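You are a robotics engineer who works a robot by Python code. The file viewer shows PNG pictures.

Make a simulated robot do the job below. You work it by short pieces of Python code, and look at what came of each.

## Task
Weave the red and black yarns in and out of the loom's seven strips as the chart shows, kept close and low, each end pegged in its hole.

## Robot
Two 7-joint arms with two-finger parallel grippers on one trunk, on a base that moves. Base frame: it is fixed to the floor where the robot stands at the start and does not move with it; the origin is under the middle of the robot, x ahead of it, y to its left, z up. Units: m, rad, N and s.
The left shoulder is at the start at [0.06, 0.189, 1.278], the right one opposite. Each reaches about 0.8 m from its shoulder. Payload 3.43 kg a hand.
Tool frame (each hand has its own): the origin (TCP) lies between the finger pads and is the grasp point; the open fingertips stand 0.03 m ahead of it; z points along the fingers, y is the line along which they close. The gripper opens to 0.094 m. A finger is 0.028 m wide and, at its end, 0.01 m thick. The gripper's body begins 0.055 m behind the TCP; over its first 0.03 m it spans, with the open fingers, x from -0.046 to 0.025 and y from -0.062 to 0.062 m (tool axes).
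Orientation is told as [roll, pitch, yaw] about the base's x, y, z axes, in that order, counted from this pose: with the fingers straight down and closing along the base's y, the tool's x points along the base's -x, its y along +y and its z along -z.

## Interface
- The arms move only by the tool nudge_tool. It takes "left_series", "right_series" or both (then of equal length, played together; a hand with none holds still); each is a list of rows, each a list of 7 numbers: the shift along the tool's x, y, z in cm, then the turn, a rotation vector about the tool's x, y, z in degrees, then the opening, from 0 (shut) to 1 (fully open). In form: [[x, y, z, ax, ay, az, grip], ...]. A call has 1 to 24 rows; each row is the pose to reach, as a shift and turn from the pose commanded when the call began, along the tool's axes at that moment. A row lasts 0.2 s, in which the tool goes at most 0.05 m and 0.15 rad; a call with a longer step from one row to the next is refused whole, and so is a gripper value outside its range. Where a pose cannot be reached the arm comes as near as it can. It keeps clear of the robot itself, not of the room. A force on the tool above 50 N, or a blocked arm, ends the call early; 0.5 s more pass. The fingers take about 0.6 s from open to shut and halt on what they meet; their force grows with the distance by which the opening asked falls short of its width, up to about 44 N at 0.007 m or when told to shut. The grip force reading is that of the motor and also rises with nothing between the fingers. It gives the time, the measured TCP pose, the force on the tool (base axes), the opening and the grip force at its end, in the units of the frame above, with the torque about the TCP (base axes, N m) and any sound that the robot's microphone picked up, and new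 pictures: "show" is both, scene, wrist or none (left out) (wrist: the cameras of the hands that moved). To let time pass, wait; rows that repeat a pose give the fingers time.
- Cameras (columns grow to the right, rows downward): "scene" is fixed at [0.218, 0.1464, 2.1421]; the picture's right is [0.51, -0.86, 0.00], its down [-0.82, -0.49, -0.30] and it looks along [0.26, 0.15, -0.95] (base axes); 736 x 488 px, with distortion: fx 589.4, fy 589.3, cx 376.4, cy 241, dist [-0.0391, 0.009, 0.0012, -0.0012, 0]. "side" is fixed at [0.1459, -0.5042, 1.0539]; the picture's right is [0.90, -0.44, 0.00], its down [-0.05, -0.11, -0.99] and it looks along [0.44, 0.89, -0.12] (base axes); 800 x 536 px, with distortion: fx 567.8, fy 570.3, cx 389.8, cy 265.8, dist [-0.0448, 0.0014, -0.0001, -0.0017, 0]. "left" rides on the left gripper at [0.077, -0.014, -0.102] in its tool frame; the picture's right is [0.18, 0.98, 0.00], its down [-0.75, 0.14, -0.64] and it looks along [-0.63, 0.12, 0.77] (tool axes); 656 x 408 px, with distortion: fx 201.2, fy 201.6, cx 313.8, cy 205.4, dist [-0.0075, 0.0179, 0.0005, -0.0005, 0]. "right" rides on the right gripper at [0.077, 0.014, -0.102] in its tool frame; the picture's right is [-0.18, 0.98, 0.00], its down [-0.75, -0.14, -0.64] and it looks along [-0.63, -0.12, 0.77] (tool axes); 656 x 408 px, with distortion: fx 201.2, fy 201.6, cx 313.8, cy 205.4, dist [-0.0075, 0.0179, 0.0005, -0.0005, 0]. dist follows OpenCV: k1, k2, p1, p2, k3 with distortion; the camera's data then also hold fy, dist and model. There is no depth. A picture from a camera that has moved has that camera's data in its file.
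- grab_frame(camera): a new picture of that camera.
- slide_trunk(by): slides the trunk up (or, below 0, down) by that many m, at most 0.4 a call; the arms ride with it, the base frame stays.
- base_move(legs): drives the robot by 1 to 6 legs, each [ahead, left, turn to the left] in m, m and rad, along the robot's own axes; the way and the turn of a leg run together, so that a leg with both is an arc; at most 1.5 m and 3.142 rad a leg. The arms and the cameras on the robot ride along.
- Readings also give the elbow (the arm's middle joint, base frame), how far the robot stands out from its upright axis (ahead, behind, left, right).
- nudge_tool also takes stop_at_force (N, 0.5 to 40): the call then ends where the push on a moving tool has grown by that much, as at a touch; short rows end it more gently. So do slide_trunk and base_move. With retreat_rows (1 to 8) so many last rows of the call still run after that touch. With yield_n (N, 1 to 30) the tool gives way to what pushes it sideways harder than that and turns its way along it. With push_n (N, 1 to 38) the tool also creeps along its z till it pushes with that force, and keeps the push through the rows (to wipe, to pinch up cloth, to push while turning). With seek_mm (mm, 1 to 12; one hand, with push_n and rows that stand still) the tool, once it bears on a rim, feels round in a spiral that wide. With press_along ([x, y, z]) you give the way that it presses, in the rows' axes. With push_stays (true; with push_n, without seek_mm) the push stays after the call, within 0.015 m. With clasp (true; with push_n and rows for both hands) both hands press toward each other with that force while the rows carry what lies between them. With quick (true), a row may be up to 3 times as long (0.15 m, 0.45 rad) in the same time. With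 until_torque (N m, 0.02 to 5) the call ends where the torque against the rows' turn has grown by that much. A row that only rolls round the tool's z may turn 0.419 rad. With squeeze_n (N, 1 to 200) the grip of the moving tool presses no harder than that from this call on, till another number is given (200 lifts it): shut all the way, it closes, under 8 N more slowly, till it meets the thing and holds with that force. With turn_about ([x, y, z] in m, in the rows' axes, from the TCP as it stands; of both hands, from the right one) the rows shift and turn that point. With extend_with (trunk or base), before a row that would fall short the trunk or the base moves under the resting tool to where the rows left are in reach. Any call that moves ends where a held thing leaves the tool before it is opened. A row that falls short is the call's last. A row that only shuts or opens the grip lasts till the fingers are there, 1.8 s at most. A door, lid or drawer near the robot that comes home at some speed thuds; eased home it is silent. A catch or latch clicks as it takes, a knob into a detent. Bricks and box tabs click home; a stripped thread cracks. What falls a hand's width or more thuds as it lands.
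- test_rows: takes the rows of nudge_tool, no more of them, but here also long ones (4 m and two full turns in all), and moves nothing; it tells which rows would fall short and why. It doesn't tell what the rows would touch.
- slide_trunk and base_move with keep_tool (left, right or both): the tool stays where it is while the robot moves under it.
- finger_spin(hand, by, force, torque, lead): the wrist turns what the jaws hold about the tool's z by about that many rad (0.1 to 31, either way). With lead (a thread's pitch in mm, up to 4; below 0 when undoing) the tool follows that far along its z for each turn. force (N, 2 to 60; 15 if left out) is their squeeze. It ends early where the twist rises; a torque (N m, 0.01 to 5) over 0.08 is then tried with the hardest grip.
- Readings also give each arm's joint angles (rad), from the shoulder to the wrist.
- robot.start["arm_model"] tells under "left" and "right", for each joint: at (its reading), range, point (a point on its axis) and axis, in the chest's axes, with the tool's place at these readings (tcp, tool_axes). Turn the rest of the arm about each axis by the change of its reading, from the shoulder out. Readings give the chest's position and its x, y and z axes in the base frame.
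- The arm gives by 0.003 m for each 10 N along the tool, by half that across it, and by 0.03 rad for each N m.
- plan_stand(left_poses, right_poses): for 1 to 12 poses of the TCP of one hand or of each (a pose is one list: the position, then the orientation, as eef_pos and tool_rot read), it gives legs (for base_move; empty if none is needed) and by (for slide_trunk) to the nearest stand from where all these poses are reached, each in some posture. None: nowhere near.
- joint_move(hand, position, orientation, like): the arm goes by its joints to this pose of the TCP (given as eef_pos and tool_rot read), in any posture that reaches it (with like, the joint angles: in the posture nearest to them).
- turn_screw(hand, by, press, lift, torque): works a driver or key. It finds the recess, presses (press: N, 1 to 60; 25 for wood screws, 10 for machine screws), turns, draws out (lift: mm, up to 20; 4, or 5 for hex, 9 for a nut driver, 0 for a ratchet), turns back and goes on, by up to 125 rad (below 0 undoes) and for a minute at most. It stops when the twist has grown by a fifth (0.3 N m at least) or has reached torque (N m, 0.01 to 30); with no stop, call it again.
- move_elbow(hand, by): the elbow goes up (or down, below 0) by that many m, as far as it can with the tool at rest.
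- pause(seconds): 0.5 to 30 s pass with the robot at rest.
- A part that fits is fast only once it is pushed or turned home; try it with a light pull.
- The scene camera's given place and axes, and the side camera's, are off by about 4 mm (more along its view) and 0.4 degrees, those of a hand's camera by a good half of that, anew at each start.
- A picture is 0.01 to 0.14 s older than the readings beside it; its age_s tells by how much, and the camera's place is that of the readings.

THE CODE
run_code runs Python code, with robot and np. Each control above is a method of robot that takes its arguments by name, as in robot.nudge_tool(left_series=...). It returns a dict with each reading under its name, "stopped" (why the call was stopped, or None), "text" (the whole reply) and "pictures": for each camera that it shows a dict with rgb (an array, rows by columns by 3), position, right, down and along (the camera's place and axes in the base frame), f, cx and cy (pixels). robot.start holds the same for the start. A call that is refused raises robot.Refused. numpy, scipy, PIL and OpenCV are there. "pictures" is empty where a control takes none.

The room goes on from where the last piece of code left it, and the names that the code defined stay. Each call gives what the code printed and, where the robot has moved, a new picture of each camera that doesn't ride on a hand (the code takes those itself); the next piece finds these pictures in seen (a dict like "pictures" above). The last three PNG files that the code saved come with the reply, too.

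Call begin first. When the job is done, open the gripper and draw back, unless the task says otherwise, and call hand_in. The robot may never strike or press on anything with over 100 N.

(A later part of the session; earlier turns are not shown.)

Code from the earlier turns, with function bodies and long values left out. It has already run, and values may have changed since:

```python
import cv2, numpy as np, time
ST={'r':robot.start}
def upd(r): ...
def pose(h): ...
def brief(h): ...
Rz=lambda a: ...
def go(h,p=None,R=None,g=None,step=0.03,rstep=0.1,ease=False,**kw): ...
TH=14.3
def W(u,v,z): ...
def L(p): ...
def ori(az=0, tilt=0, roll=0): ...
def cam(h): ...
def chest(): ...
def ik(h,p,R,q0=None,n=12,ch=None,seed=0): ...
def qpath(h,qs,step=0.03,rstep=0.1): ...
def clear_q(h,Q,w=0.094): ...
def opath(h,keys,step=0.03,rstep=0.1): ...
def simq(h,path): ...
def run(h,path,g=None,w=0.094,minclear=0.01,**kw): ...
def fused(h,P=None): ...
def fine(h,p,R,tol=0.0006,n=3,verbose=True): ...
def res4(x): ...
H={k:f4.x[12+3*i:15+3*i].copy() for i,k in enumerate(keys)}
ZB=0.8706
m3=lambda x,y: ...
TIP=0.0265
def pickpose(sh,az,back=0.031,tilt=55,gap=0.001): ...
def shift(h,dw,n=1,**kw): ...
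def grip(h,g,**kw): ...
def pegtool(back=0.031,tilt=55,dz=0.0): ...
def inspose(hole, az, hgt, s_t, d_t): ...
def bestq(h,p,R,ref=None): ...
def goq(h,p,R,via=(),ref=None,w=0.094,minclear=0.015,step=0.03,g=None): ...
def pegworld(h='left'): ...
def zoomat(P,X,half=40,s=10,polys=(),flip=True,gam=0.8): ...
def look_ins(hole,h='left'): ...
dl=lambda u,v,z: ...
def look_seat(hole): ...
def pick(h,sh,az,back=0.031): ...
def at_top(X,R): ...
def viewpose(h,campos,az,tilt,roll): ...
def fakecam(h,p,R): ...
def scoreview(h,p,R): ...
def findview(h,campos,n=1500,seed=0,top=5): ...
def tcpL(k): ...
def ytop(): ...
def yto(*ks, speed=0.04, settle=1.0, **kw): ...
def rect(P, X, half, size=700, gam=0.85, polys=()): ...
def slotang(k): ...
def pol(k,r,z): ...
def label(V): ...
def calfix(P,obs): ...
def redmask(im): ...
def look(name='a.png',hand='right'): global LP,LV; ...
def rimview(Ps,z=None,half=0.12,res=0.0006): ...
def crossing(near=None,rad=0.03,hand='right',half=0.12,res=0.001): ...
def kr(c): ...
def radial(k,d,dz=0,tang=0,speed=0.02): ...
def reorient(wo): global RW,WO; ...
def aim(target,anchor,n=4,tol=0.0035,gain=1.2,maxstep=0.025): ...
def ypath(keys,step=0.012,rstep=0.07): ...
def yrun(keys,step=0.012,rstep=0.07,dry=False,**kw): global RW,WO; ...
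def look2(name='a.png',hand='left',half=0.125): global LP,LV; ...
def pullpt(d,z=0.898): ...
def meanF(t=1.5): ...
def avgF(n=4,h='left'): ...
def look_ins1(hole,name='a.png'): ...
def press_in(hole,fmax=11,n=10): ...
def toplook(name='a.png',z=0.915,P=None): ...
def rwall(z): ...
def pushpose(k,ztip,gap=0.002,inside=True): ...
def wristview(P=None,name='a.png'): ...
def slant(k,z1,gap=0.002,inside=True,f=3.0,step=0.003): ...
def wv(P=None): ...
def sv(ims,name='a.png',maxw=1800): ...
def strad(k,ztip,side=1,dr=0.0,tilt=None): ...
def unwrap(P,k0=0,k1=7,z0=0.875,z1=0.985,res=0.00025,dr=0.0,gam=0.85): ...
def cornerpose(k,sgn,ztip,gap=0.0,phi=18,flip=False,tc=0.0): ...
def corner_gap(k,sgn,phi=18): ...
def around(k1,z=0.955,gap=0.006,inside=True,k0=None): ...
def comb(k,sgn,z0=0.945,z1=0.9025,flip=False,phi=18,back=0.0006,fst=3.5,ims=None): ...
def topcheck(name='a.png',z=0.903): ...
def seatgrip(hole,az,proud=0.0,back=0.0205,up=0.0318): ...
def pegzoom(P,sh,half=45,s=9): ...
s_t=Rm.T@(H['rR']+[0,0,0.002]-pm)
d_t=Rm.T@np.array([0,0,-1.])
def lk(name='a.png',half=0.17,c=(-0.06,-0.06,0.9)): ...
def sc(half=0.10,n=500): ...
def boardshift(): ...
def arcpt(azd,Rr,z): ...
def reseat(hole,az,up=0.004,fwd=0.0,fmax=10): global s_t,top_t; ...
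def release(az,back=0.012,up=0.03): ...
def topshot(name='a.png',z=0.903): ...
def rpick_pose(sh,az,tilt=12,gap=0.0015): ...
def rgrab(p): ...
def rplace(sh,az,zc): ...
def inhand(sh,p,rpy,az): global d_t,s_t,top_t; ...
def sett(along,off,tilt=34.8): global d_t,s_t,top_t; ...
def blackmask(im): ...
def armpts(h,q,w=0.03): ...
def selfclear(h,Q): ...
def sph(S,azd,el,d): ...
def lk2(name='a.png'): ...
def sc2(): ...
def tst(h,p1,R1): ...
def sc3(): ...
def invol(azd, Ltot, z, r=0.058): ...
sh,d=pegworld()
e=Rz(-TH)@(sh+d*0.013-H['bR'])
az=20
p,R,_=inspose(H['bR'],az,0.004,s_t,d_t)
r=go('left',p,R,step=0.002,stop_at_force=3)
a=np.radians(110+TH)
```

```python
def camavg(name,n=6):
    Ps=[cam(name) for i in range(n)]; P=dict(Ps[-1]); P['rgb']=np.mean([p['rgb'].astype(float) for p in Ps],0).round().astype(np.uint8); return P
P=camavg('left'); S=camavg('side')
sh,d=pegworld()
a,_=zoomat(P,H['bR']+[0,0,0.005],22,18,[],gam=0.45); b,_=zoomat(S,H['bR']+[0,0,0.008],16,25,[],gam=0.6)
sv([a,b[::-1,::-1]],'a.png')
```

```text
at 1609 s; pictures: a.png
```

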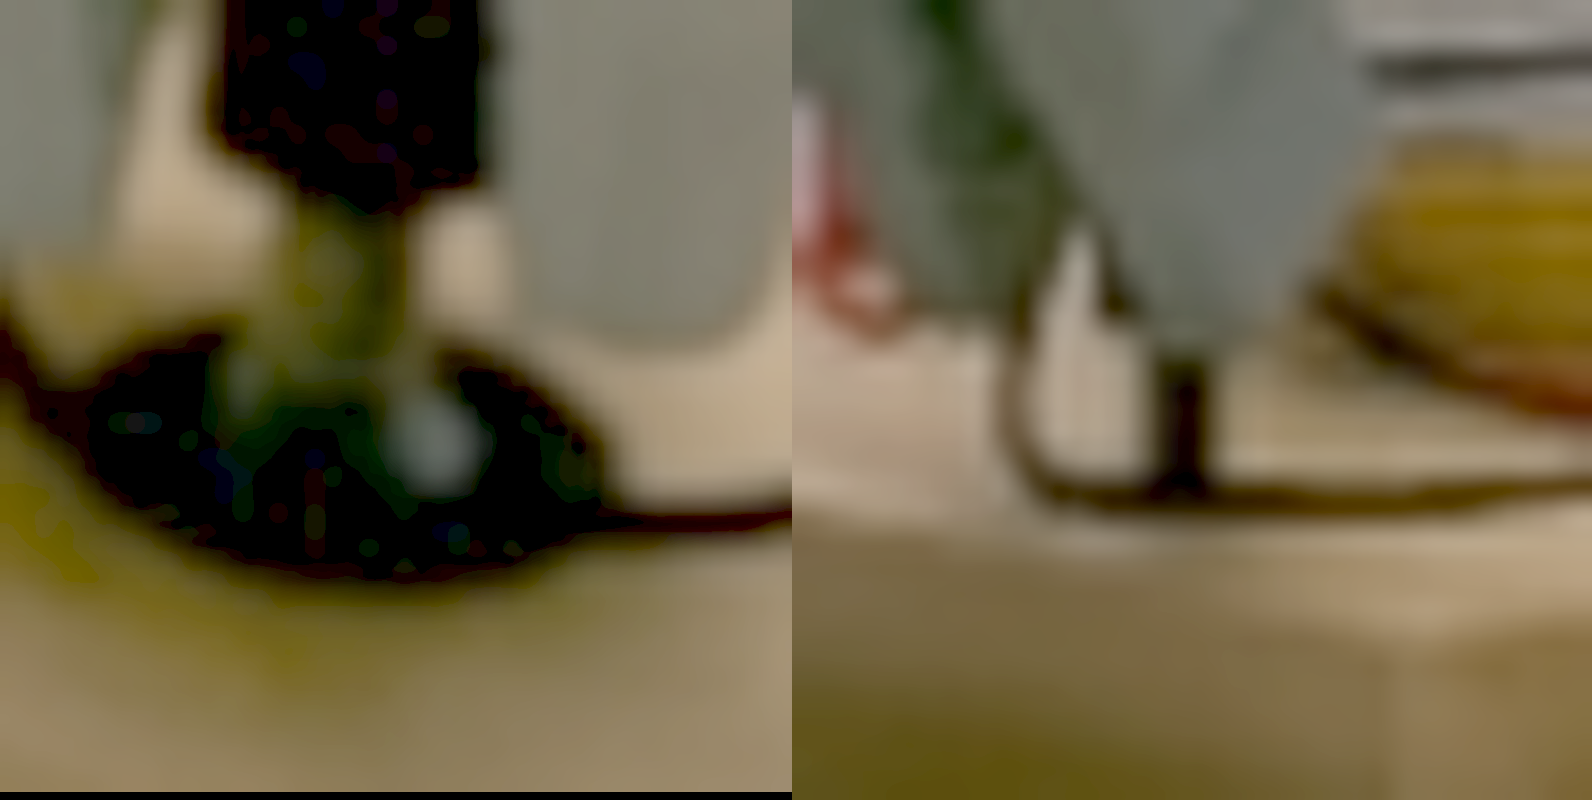

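```python
def tipoff(hole): sh,d=pegworld(); return np.round(Rz(-TH)@(sh+d*0.013-hole)*1000,1)
shift('left',[0,0,0.0015]); a=np.radians(20+TH); shift('left',[0.0025*np.cos(a),0.0025*np.sin(a),0],n=2); upd(robot.pause(seconds=0.5)); print(tipoff(H['bR']))
r=shift('left',[0,0,-0.007],n=14,stop_at_force=5.0); print(r['stopped'],r['left_force']); F=avgF(2); print(tipoff(H['bR']),F)
P=look_ins1(H['bR'],'a.png')
```

```text
[2.9 1.1 2.9]
stopped in row 8 (left hand): the force on the tool changed by as much as was asked; the commanded pose now lies on the row's line, as far along as the tool got [-0.1, -0.8, 0.2]
[2.6 1.3 3.8] [-0.1   0.15 -0.75]
tip-hole [2.6288 1.3146 3.7727] hole px [314.9539 147.1549] (273, 124)
at 1615 s; pictures: scene, side, a.png
```

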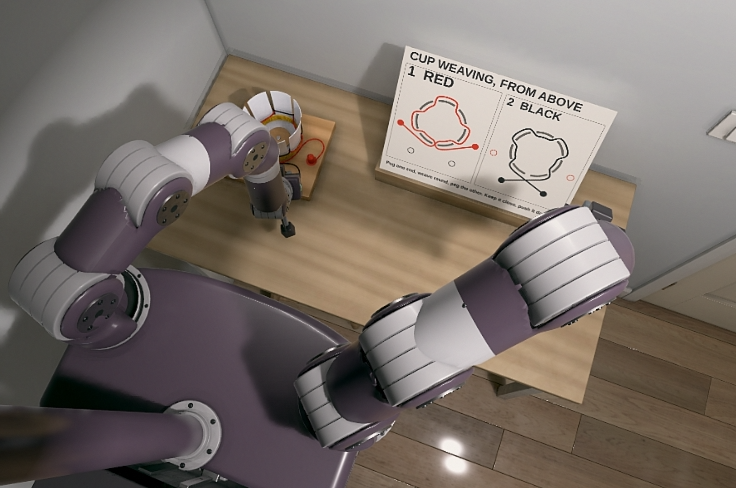

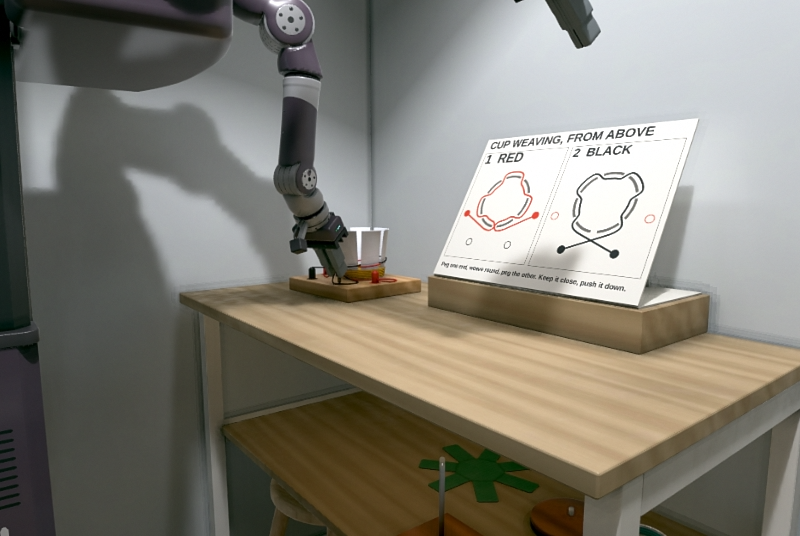

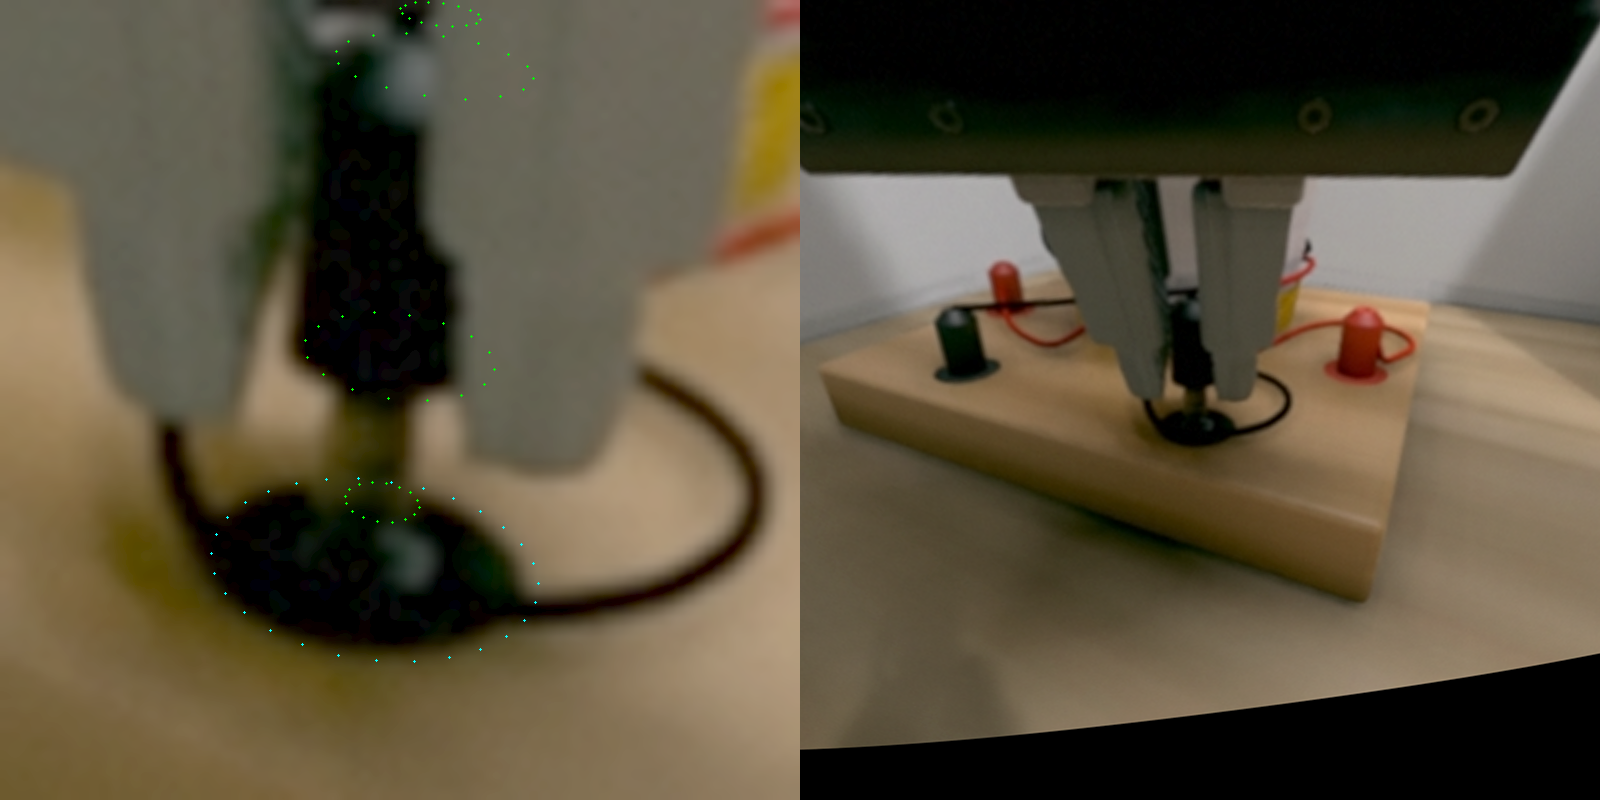

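```python
a=np.radians(20+TH); shift('left',[-0.001*np.cos(a),-0.001*np.sin(a),0],n=2)
for i in range(8):
    r=shift('left',[0,0,-0.001],n=2); F=avgF(2); print(np.round(Rz(-TH)@F,1),'tip',tipoff(H['bR']), ST['r']['left_ft_torque'])
    if F[2]>6: break
P=look_ins1(H['bR'],'a.png')
```

```text
[ 0.7 -0.   0.9] tip [0.5 1.8 3. ] [0.01, -0.05, 0.02]
[ 0.7 -0.4 -0. ] tip [1.8 1.  2. ] [0.01, 0.03, -0.01]
[-0.8 -0.5  0.5] tip [1.2 1.5 0.6] [0.0, 0.01, -0.01]
[-1.3 -0.7  0.8] tip [ 1.1  0.3 -0.6] [-0.04, 0.05, -0.01]
[-1.3 -0.   0.6] tip [ 1.   1.  -0.7] [-0.02, 0.06, 0.02]
[-0.8 -2.6  1.5] tip [ 0.8  0.3 -0.9] [-0.1, 0.01, -0.05]
[ 1.1 -1.7  0.7] tip [ 0.5  1.4 -2.1] [-0.07, -0.1, -0.06]
[ 0.9 -2.1  2.2] tip [ 0.4  0.5 -3.1] [-0.04, -0.07, -0.04]
tip-hole [ 0.3598  0.5023 -3.134 ] hole px [315.3709 156.5327] (273, 134)
at 1628 s; pictures: scene, side, a.png
```

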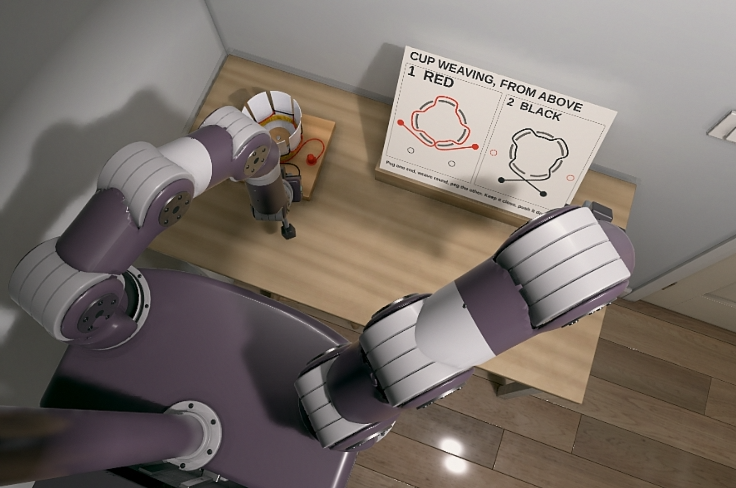

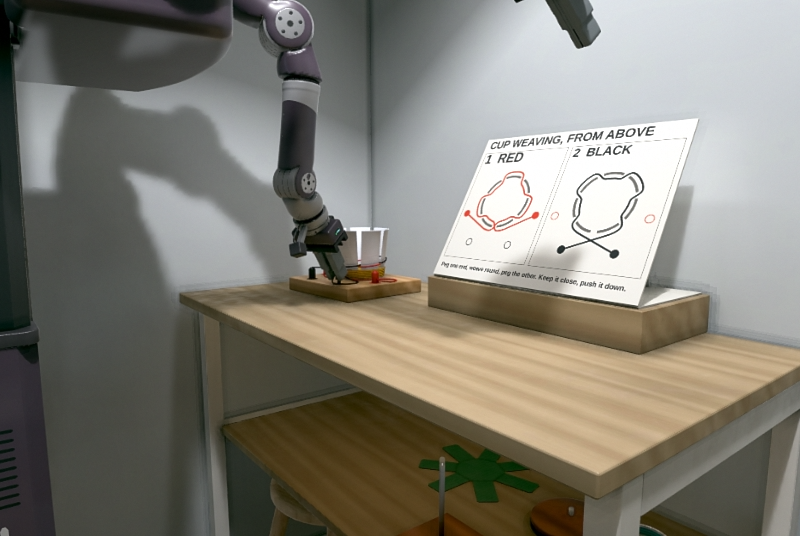

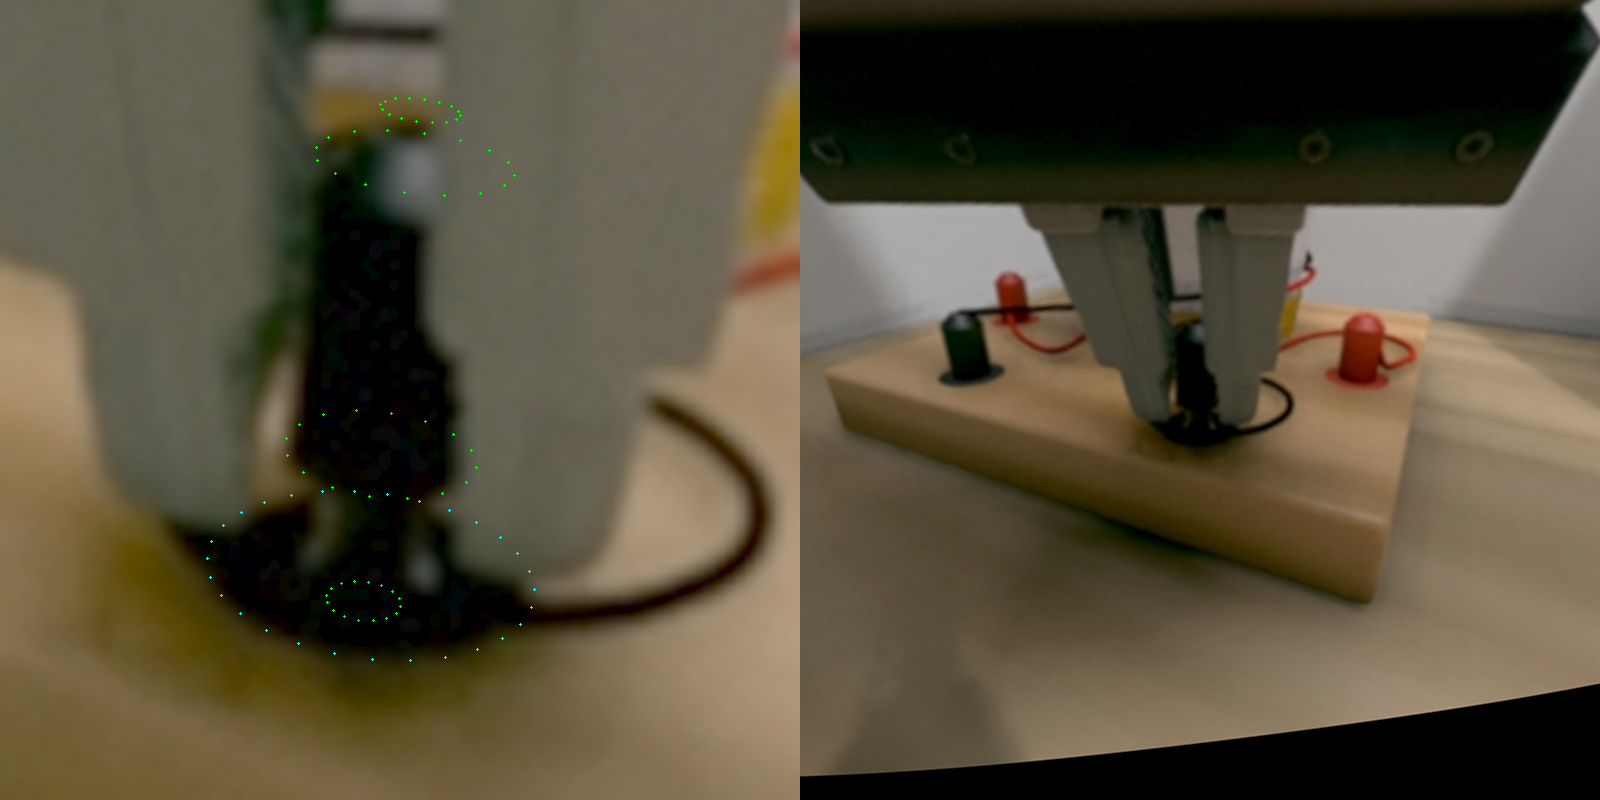

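```python
def creep(hole,n=12,fmax=8,dz=0.001):
    F=avgF(1)
    for i in range(n):
        r=shift('left',np.array([0.00012*F[0],0.00012*F[1],-dz]),n=2); F=avgF(2); print(np.round(Rz(-TH)@F,1),'tip',tipoff(hole), ST['r']['left_ft_torque'],'tcp',round((fused('left')[0][2]-ZB)*1000,1))
        if F[2]>fmax: break
creep(H['bR'])
P=look_ins1(H['bR'],'a.png'); lk2('b.png')
```

```text
[-1.8 -0.3  1.8] tip [ 1.6  0.9 -4.1] [0.02, 0.06, 0.02] tcp 40.1
[-1.7  0.8  1.2] tip [ 1.5  0.  -5.8] [0.02, 0.03, -0.01] tcp 38.4
[-1.5  0.4  2.6] tip [ 1.1  0.8 -6.2] [0.05, 0.04, 0.02] tcp 38.0
[0.6 0.8 2.4] tip [ 0.6  0.1 -6.3] [0.06, -0.09, 0.05] tcp 37.8
[0.4 2.2 5.2] tip [ 0.9  0.2 -8.1] [0.1, -0.1, 0.01] tcp 36.0
[-0.9  0.2  4.6] tip [ 1.3  1.  -8.2] [0.1, -0.05, 0.05] tcp 35.9
[1.  0.9 4.6] tip [  0.7   0.1 -10.4] [0.17, -0.12, 0.0] tcp 33.7
[0.9 0.4 5.4] tip [ 0.2 -0.2 -9.7] [0.1, -0.16, 0.01] tcp 34.3
[-0.6 -1.5  7.8] tip [  0.8   0.8 -10. ] [0.03, -0.1, 0.0] tcp 34.1
[-1.1 -1.2  7.6] tip [  0.9  -0.3 -11.2] [0.06, -0.08, 0.0] tcp 32.9
[-2.6 -0.3 10.2] tip [  1.4  -0.7 -11.4] [0.09, -0.04, 0.0] tcp 32.6
tip-hole [  1.3902  -0.6843 -11.4409] hole px [315.3212 165.393 ] (273, 143)
at 1647 s; pictures: scene, side, a.png, b.png
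```

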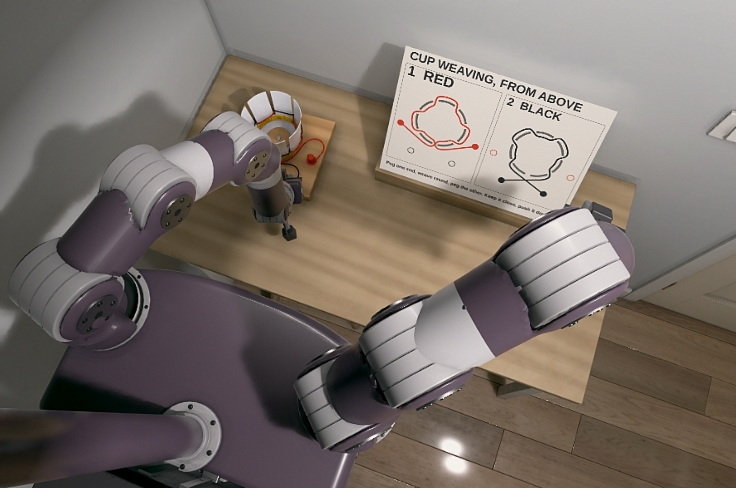

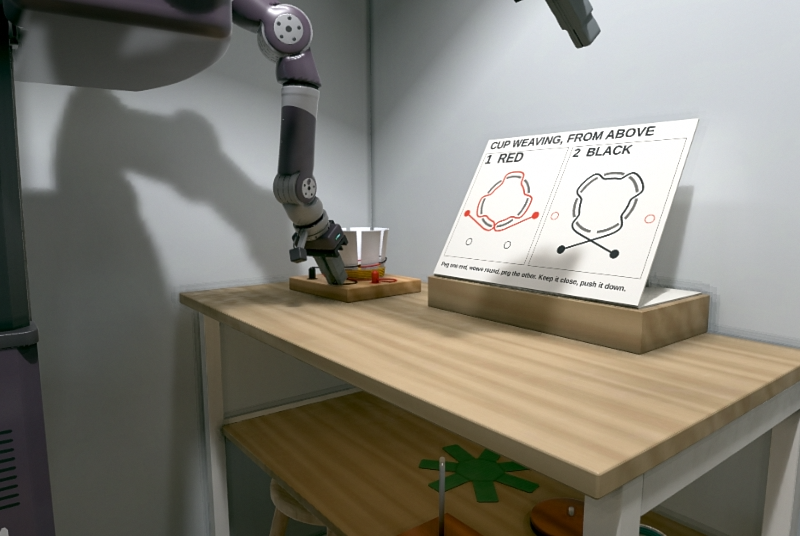

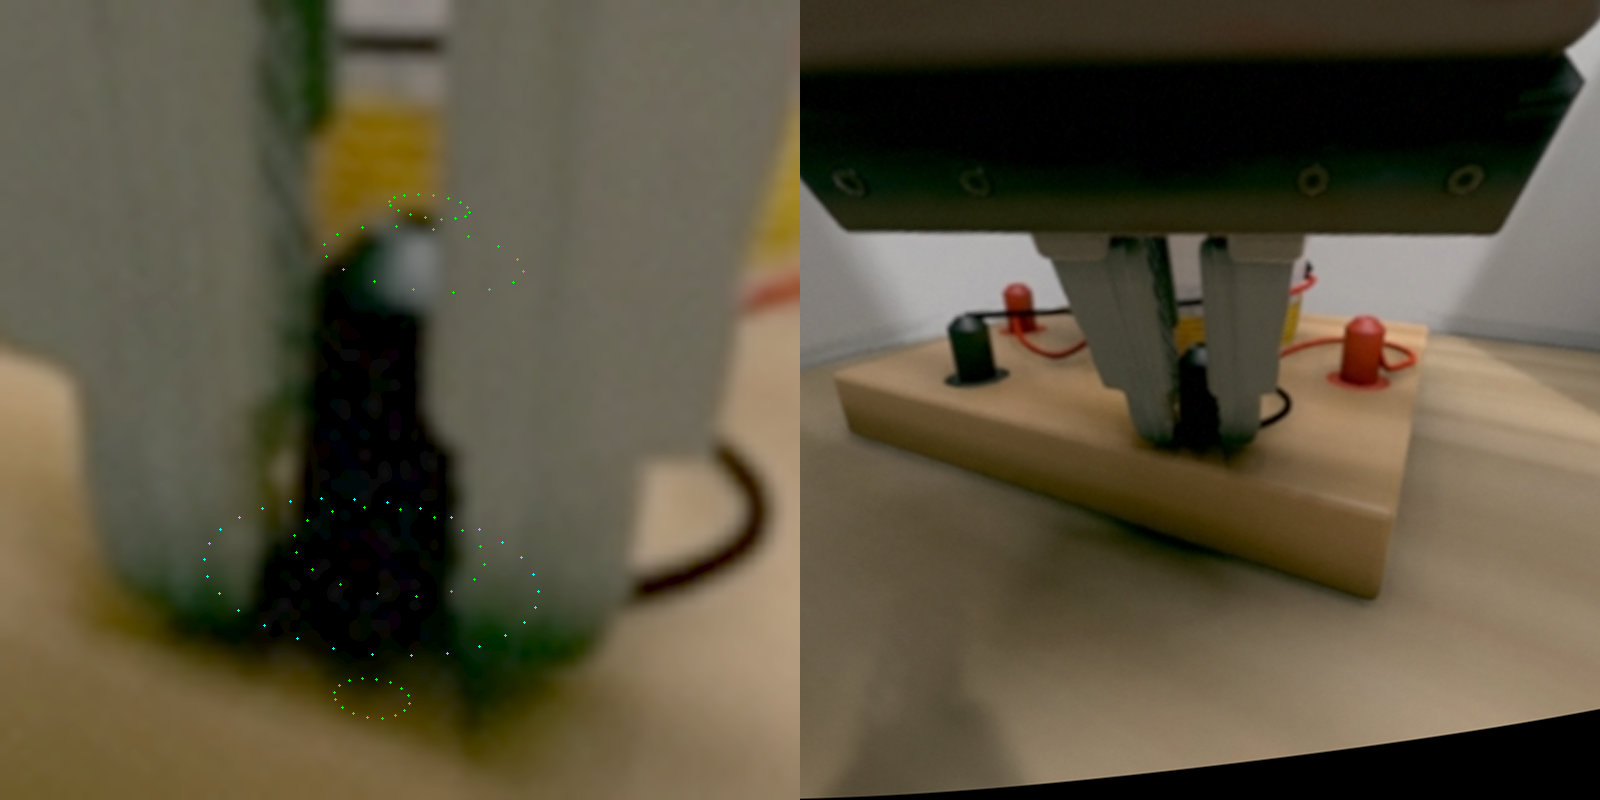

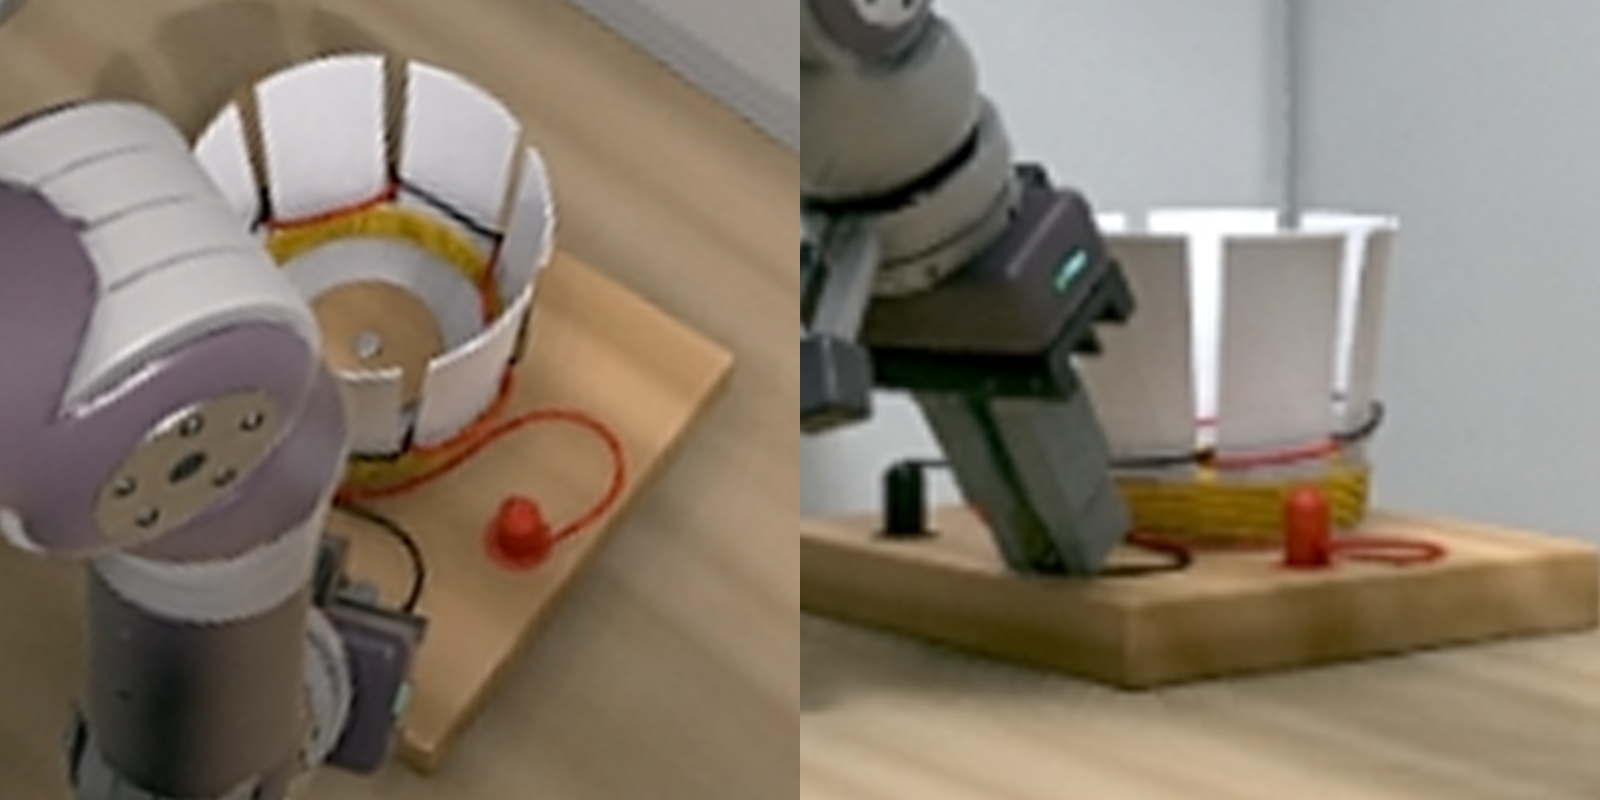

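```python
P0,P1=release(20); 
a,_=zoomat(P1,H['bR']+[0,0,0.012],45,9,[],gam=0.6); sv([a,rect(P1,H['bR']+[0,0,0.01],0.13,800)['rgb']],'a.png'); lk2('b.png')
```

```text
at 1652 s; pictures: scene, side, a.png, b.png
```

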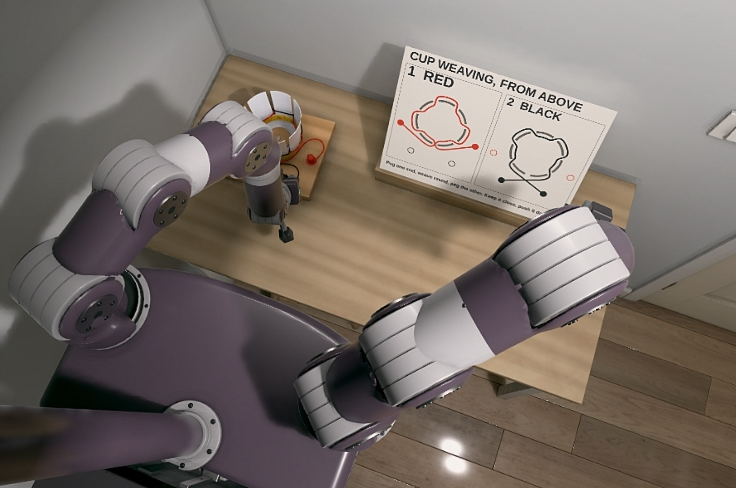

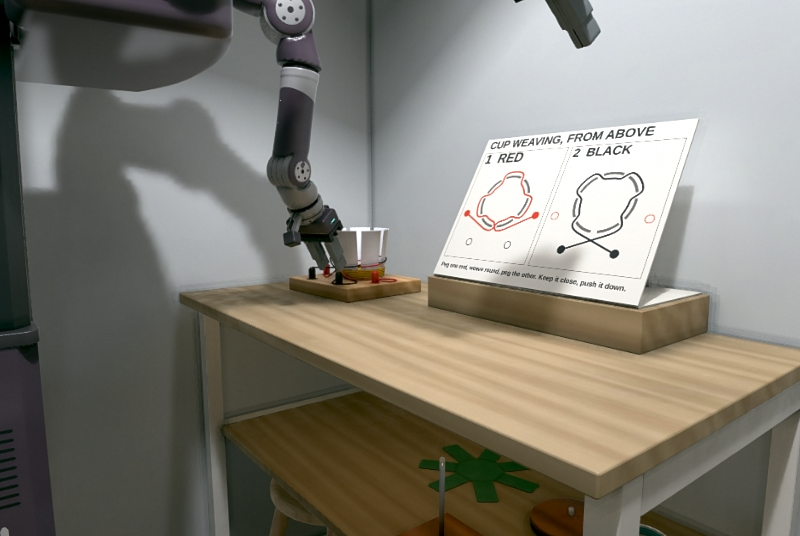

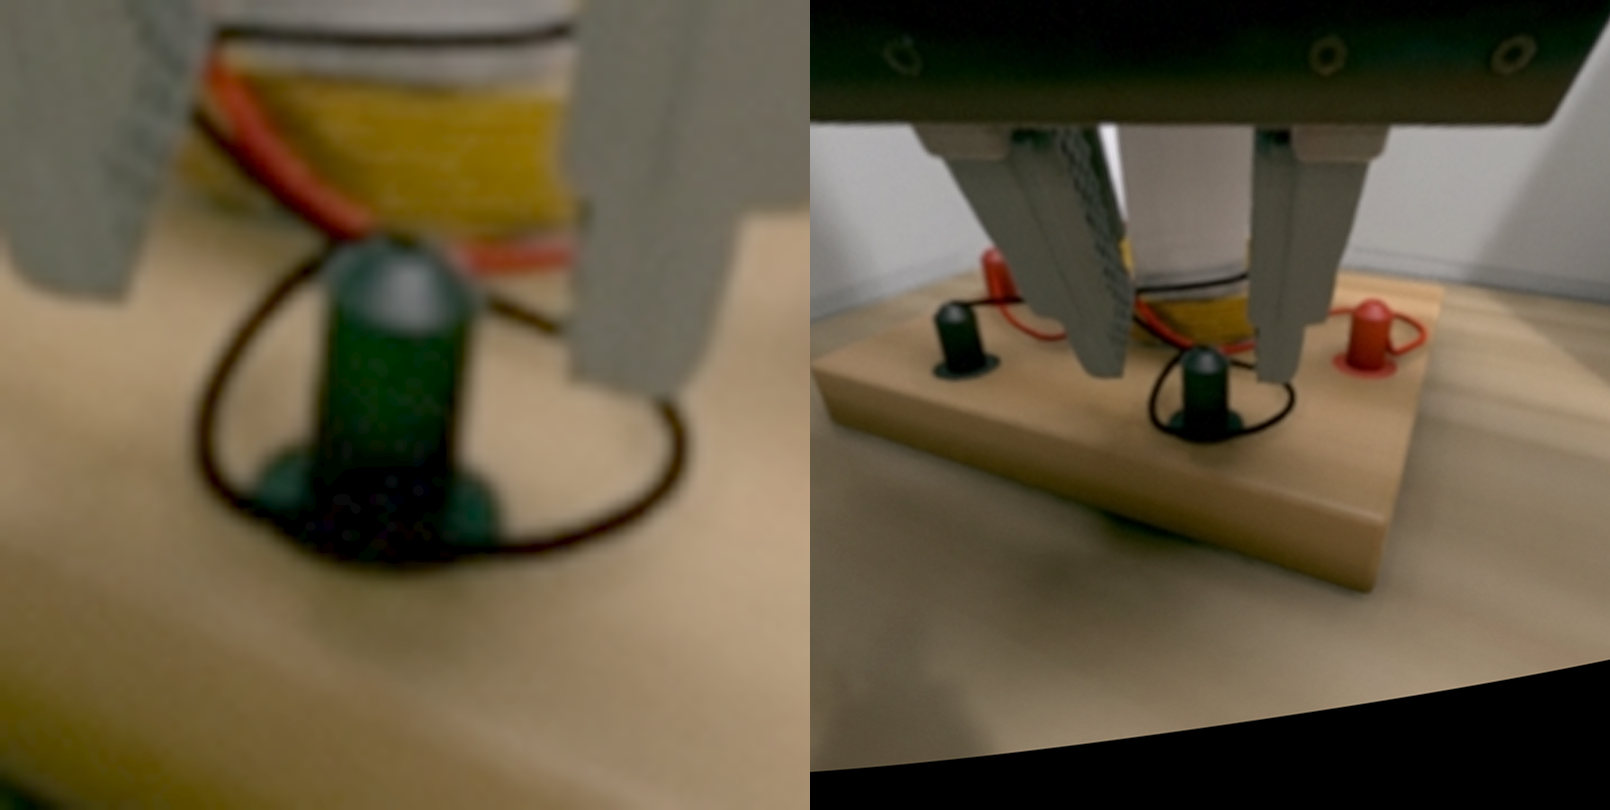

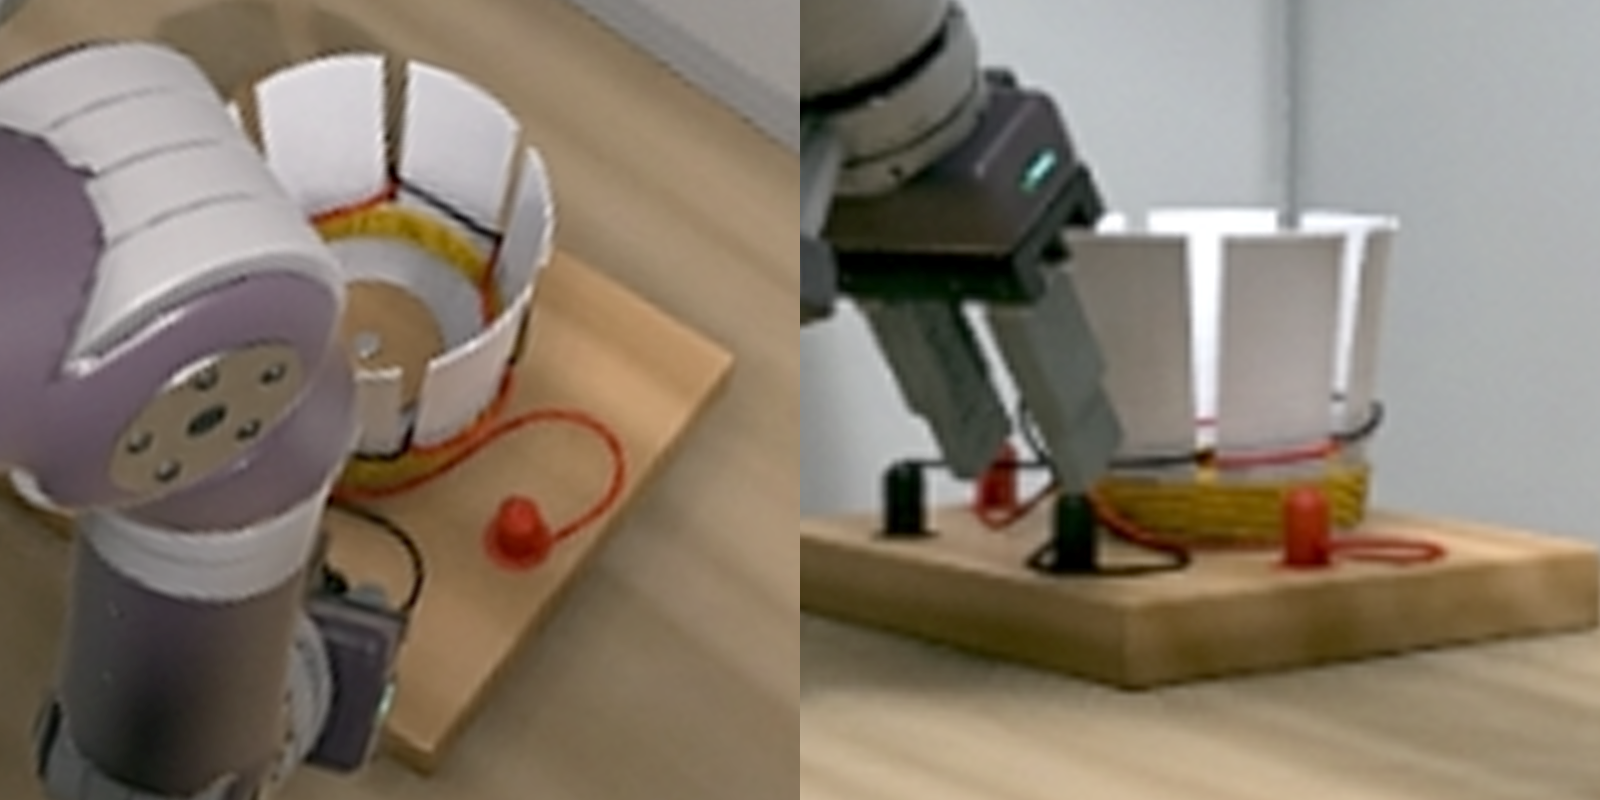

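```python
p=L(pose('left')[0])
path=opath('left',[(*p,20,34.7,0),(p[0]-0.01,p[1],0.98,20,34.7,0),(-0.12,-0.07,1.10,20,34.7,0)])
Q=simq('left',path); print(len(path),len(Q),clear_q('left',Q,0.035)); print(np.round(Q[::2],2))
print(np.round(ik('left',W(0,0,1.075),ori(0,0,0)),2))
```

```text
6 6 {'wallL': 0.18, 'wallB': 0.281, 'table': 0.089, 'cup': 0.058, 'board': 0.062, 'chart': 0.188}
[[-0.32  1.32  0.4   1.61  0.59 -0.76  0.19]
 [-0.33  1.13  0.4   1.79  0.6  -0.74  0.18]
 [-0.33  0.93  0.4   1.9   0.67 -0.67  0.1 ]]
[[0.05 1.14 0.4  0.87 0.   0.73 0.01]]
at 1652 s; pictures: none, as the robot has not moved
```

```python
path=opath('left',[(*p,20,34.7,0),(p[0]-0.01,p[1],0.98,20,34.7,0),(-0.11,-0.06,1.15,20,34.7,0)])
run('left',path,w=0.035); grip('left',0.0,squeeze_n=8)
r=upd(robot.slide_trunk(by=-0.05)); print(r['stopped']); brief('left'); print(chest())
q=bestq('left',W(0,0,1.09),ori(0,0,0),ref=[0,1.1,0.4,0.9,0,0.7,0]); path,Q=qpath('left',[q]); print(np.round(q,2),clear_q('left',Q[::3],0.0),len(path)); print(np.round([L(a) for a,b in path],3))
```

```text
None
left t 1657.7 pos [0.5644 0.5985 1.1002] rot [ 0.002 -0.604  0.595] F [-0.2, -0.1, -0.4] w 0.0001 gf 3.3 q [-0.298, 0.639, 0.487, 1.927, 0.806, -0.541, -0.112] stop None
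(array([0.1338, 0.3712, 1.3714]), array([[ 0.9833, -0.1821,  0.0013],
       [ 0.1821,  0.9833, -0.0006],
       [-0.0012,  0.0009,  1.    ]]))
[0.05 0.97 0.4  0.98 0.   0.79 0.02] {'wallL': 0.164, 'wallB': 0.151, 'table': 0.203, 'cup': 0.068, 'board': 0.176, 'chart': 0.148} 9
[[-0.091 -0.074  1.091]
 [-0.074 -0.086  1.084]
 [-0.057 -0.094  1.079]
 [-0.041 -0.095  1.076]
 [-0.026 -0.088  1.076]
 [-0.015 -0.071  1.077]
 [-0.006 -0.044  1.081]
 [-0.002 -0.016  1.086]
 [-0.     0.     1.09 ]]
at 1658 s; pictures: scene, side
```

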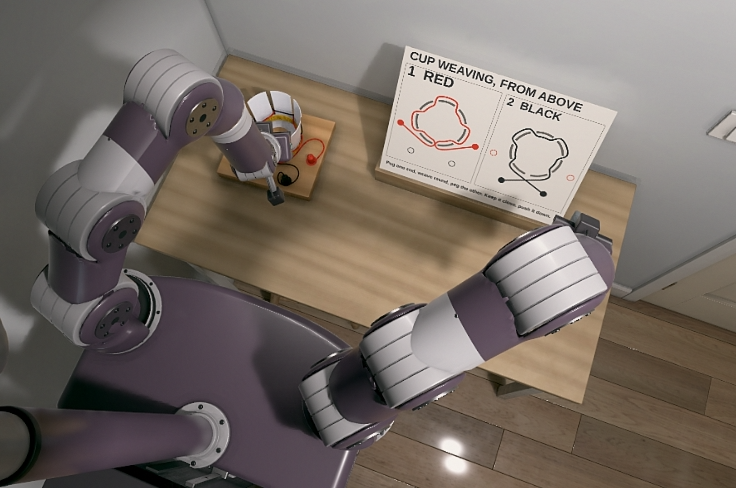

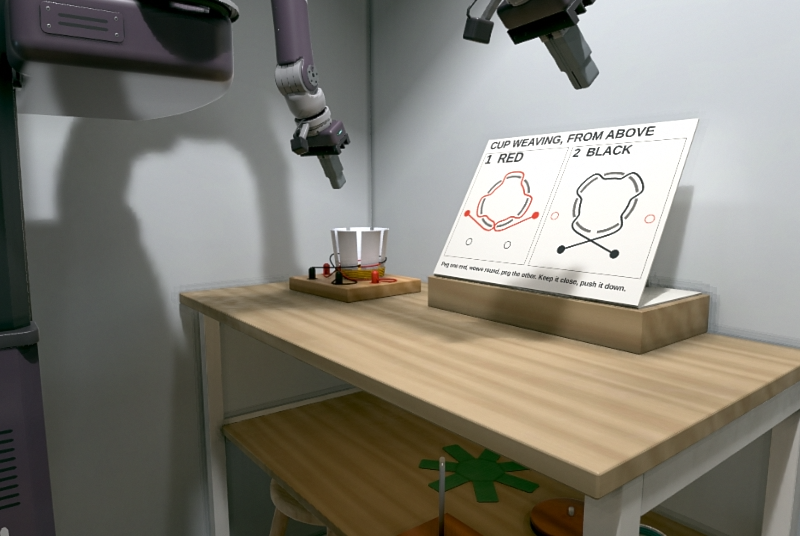

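```python
path,Q=qpath('left',[q],step=0.02,rstep=0.07); run('left',path,w=0.0); brief('left')
go('left',W(0,0,1.075),ori(0,0,0),step=0.015); upd(robot.pause(seconds=0.5)); P=topshot('a.png'); sv(unwrap(P),'b.png')
```

```text
left t 1661.4 pos [0.6531 0.681  1.0922] rot [-0.008 -0.001  0.255] F [-0.1, 1.3, -0.1] w 0.0001 gf 3.3 q [0.045, 1.052, 0.155, 1.19, 0.014, 0.742, 0.016] stop None
at 1663 s; pictures: scene, side, a.png, b.png
```

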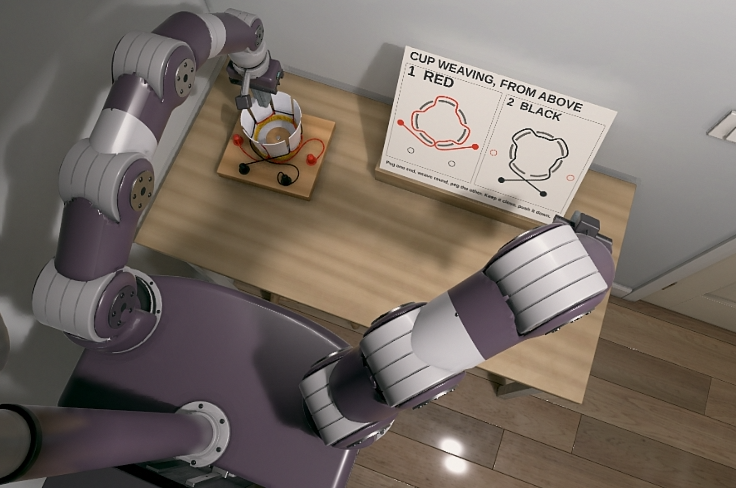

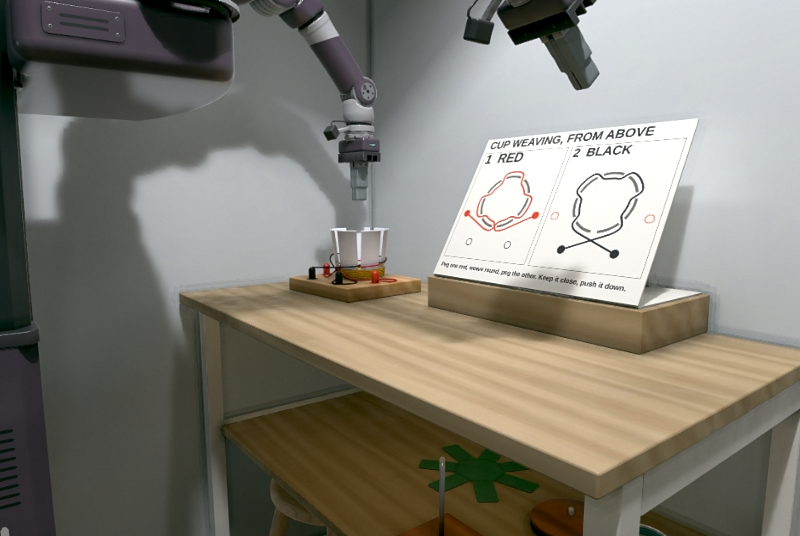

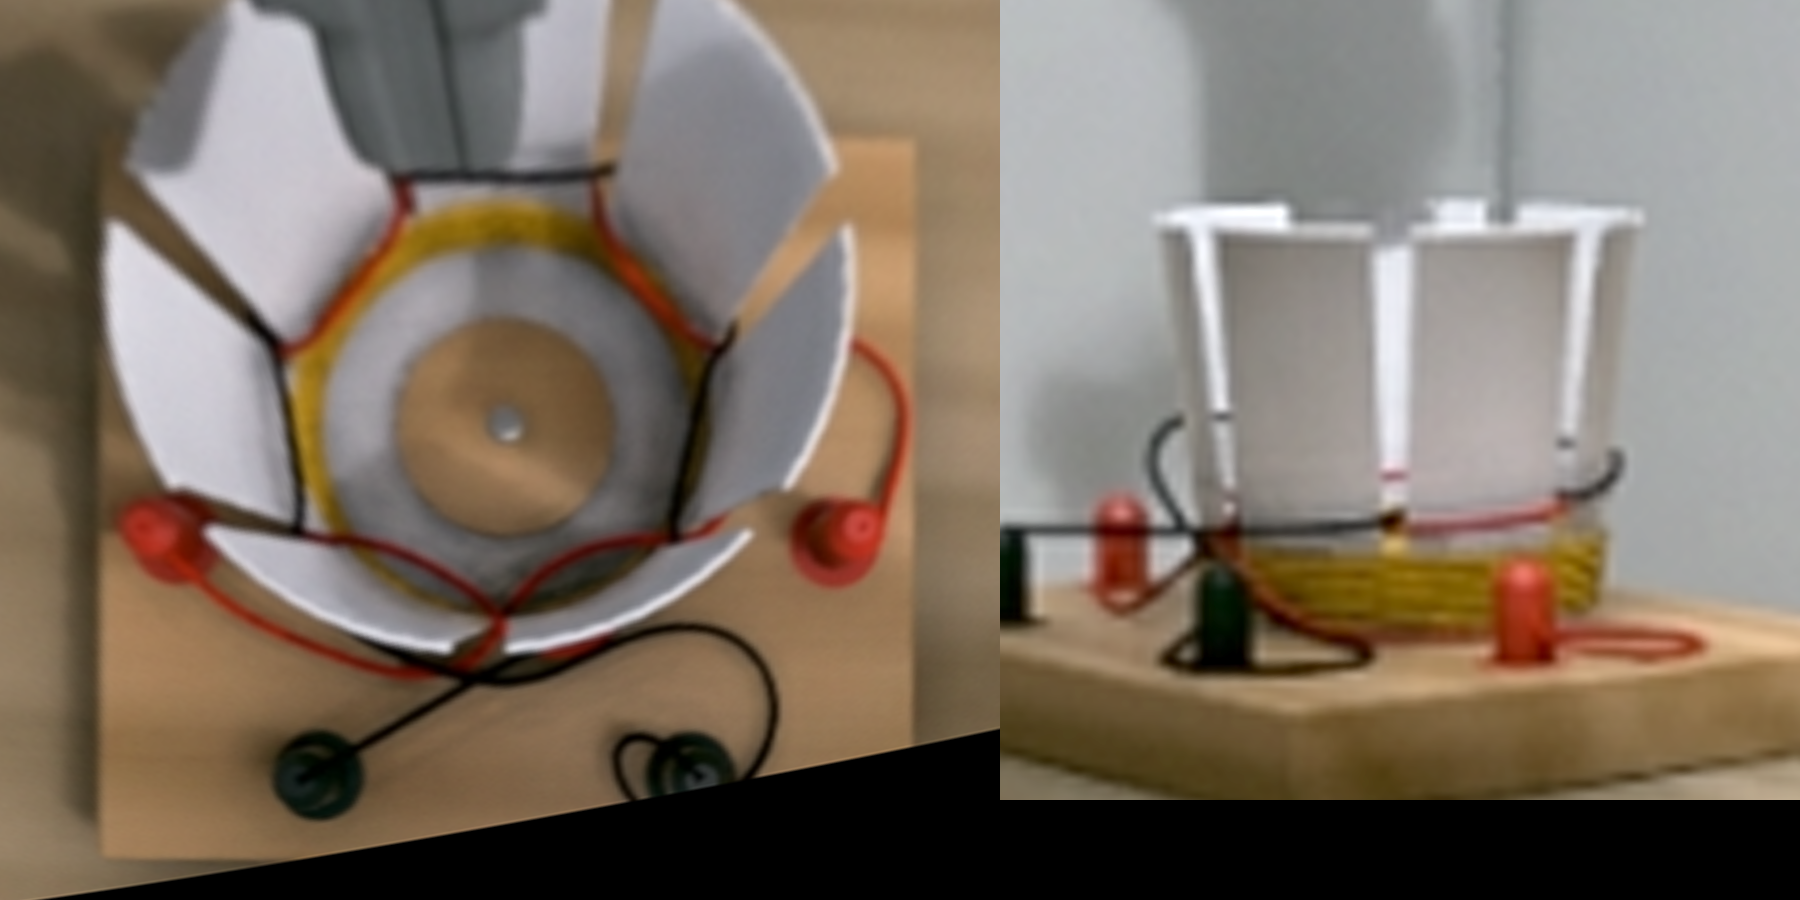

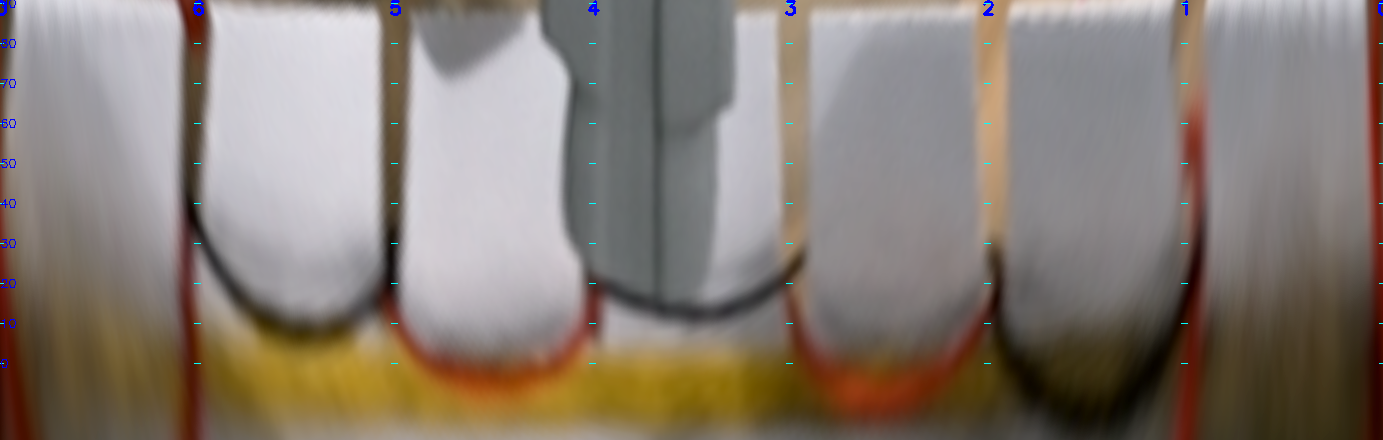

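```python
go('left',W(0,0,0.955+TIP),ori(0,0,0),step=0.015); ims=[]
around(2,k0=3.5); comb(2,-1,z0=0.940,z1=0.904,ims=ims)
around(3); comb(3,+1,z0=0.940,z1=0.904,ims=ims)
sv(ims,'a.png'); lk2('b.png')
```

```text
touch True (np.float64(0.9404), -0.7) [-0.3, -0.1, 0.4]
  down False (np.float64(0.9045), 2.2) [-0.2, -1.4, 0.8]
touch True (np.float64(0.9364), -0.4) [-0.2, 0.6, -0.5]
  down False (np.float64(0.9049), 1.1) [0.1, 0.6, 0.9]
at 1695 s; pictures: scene, side, a.png, b.png
```

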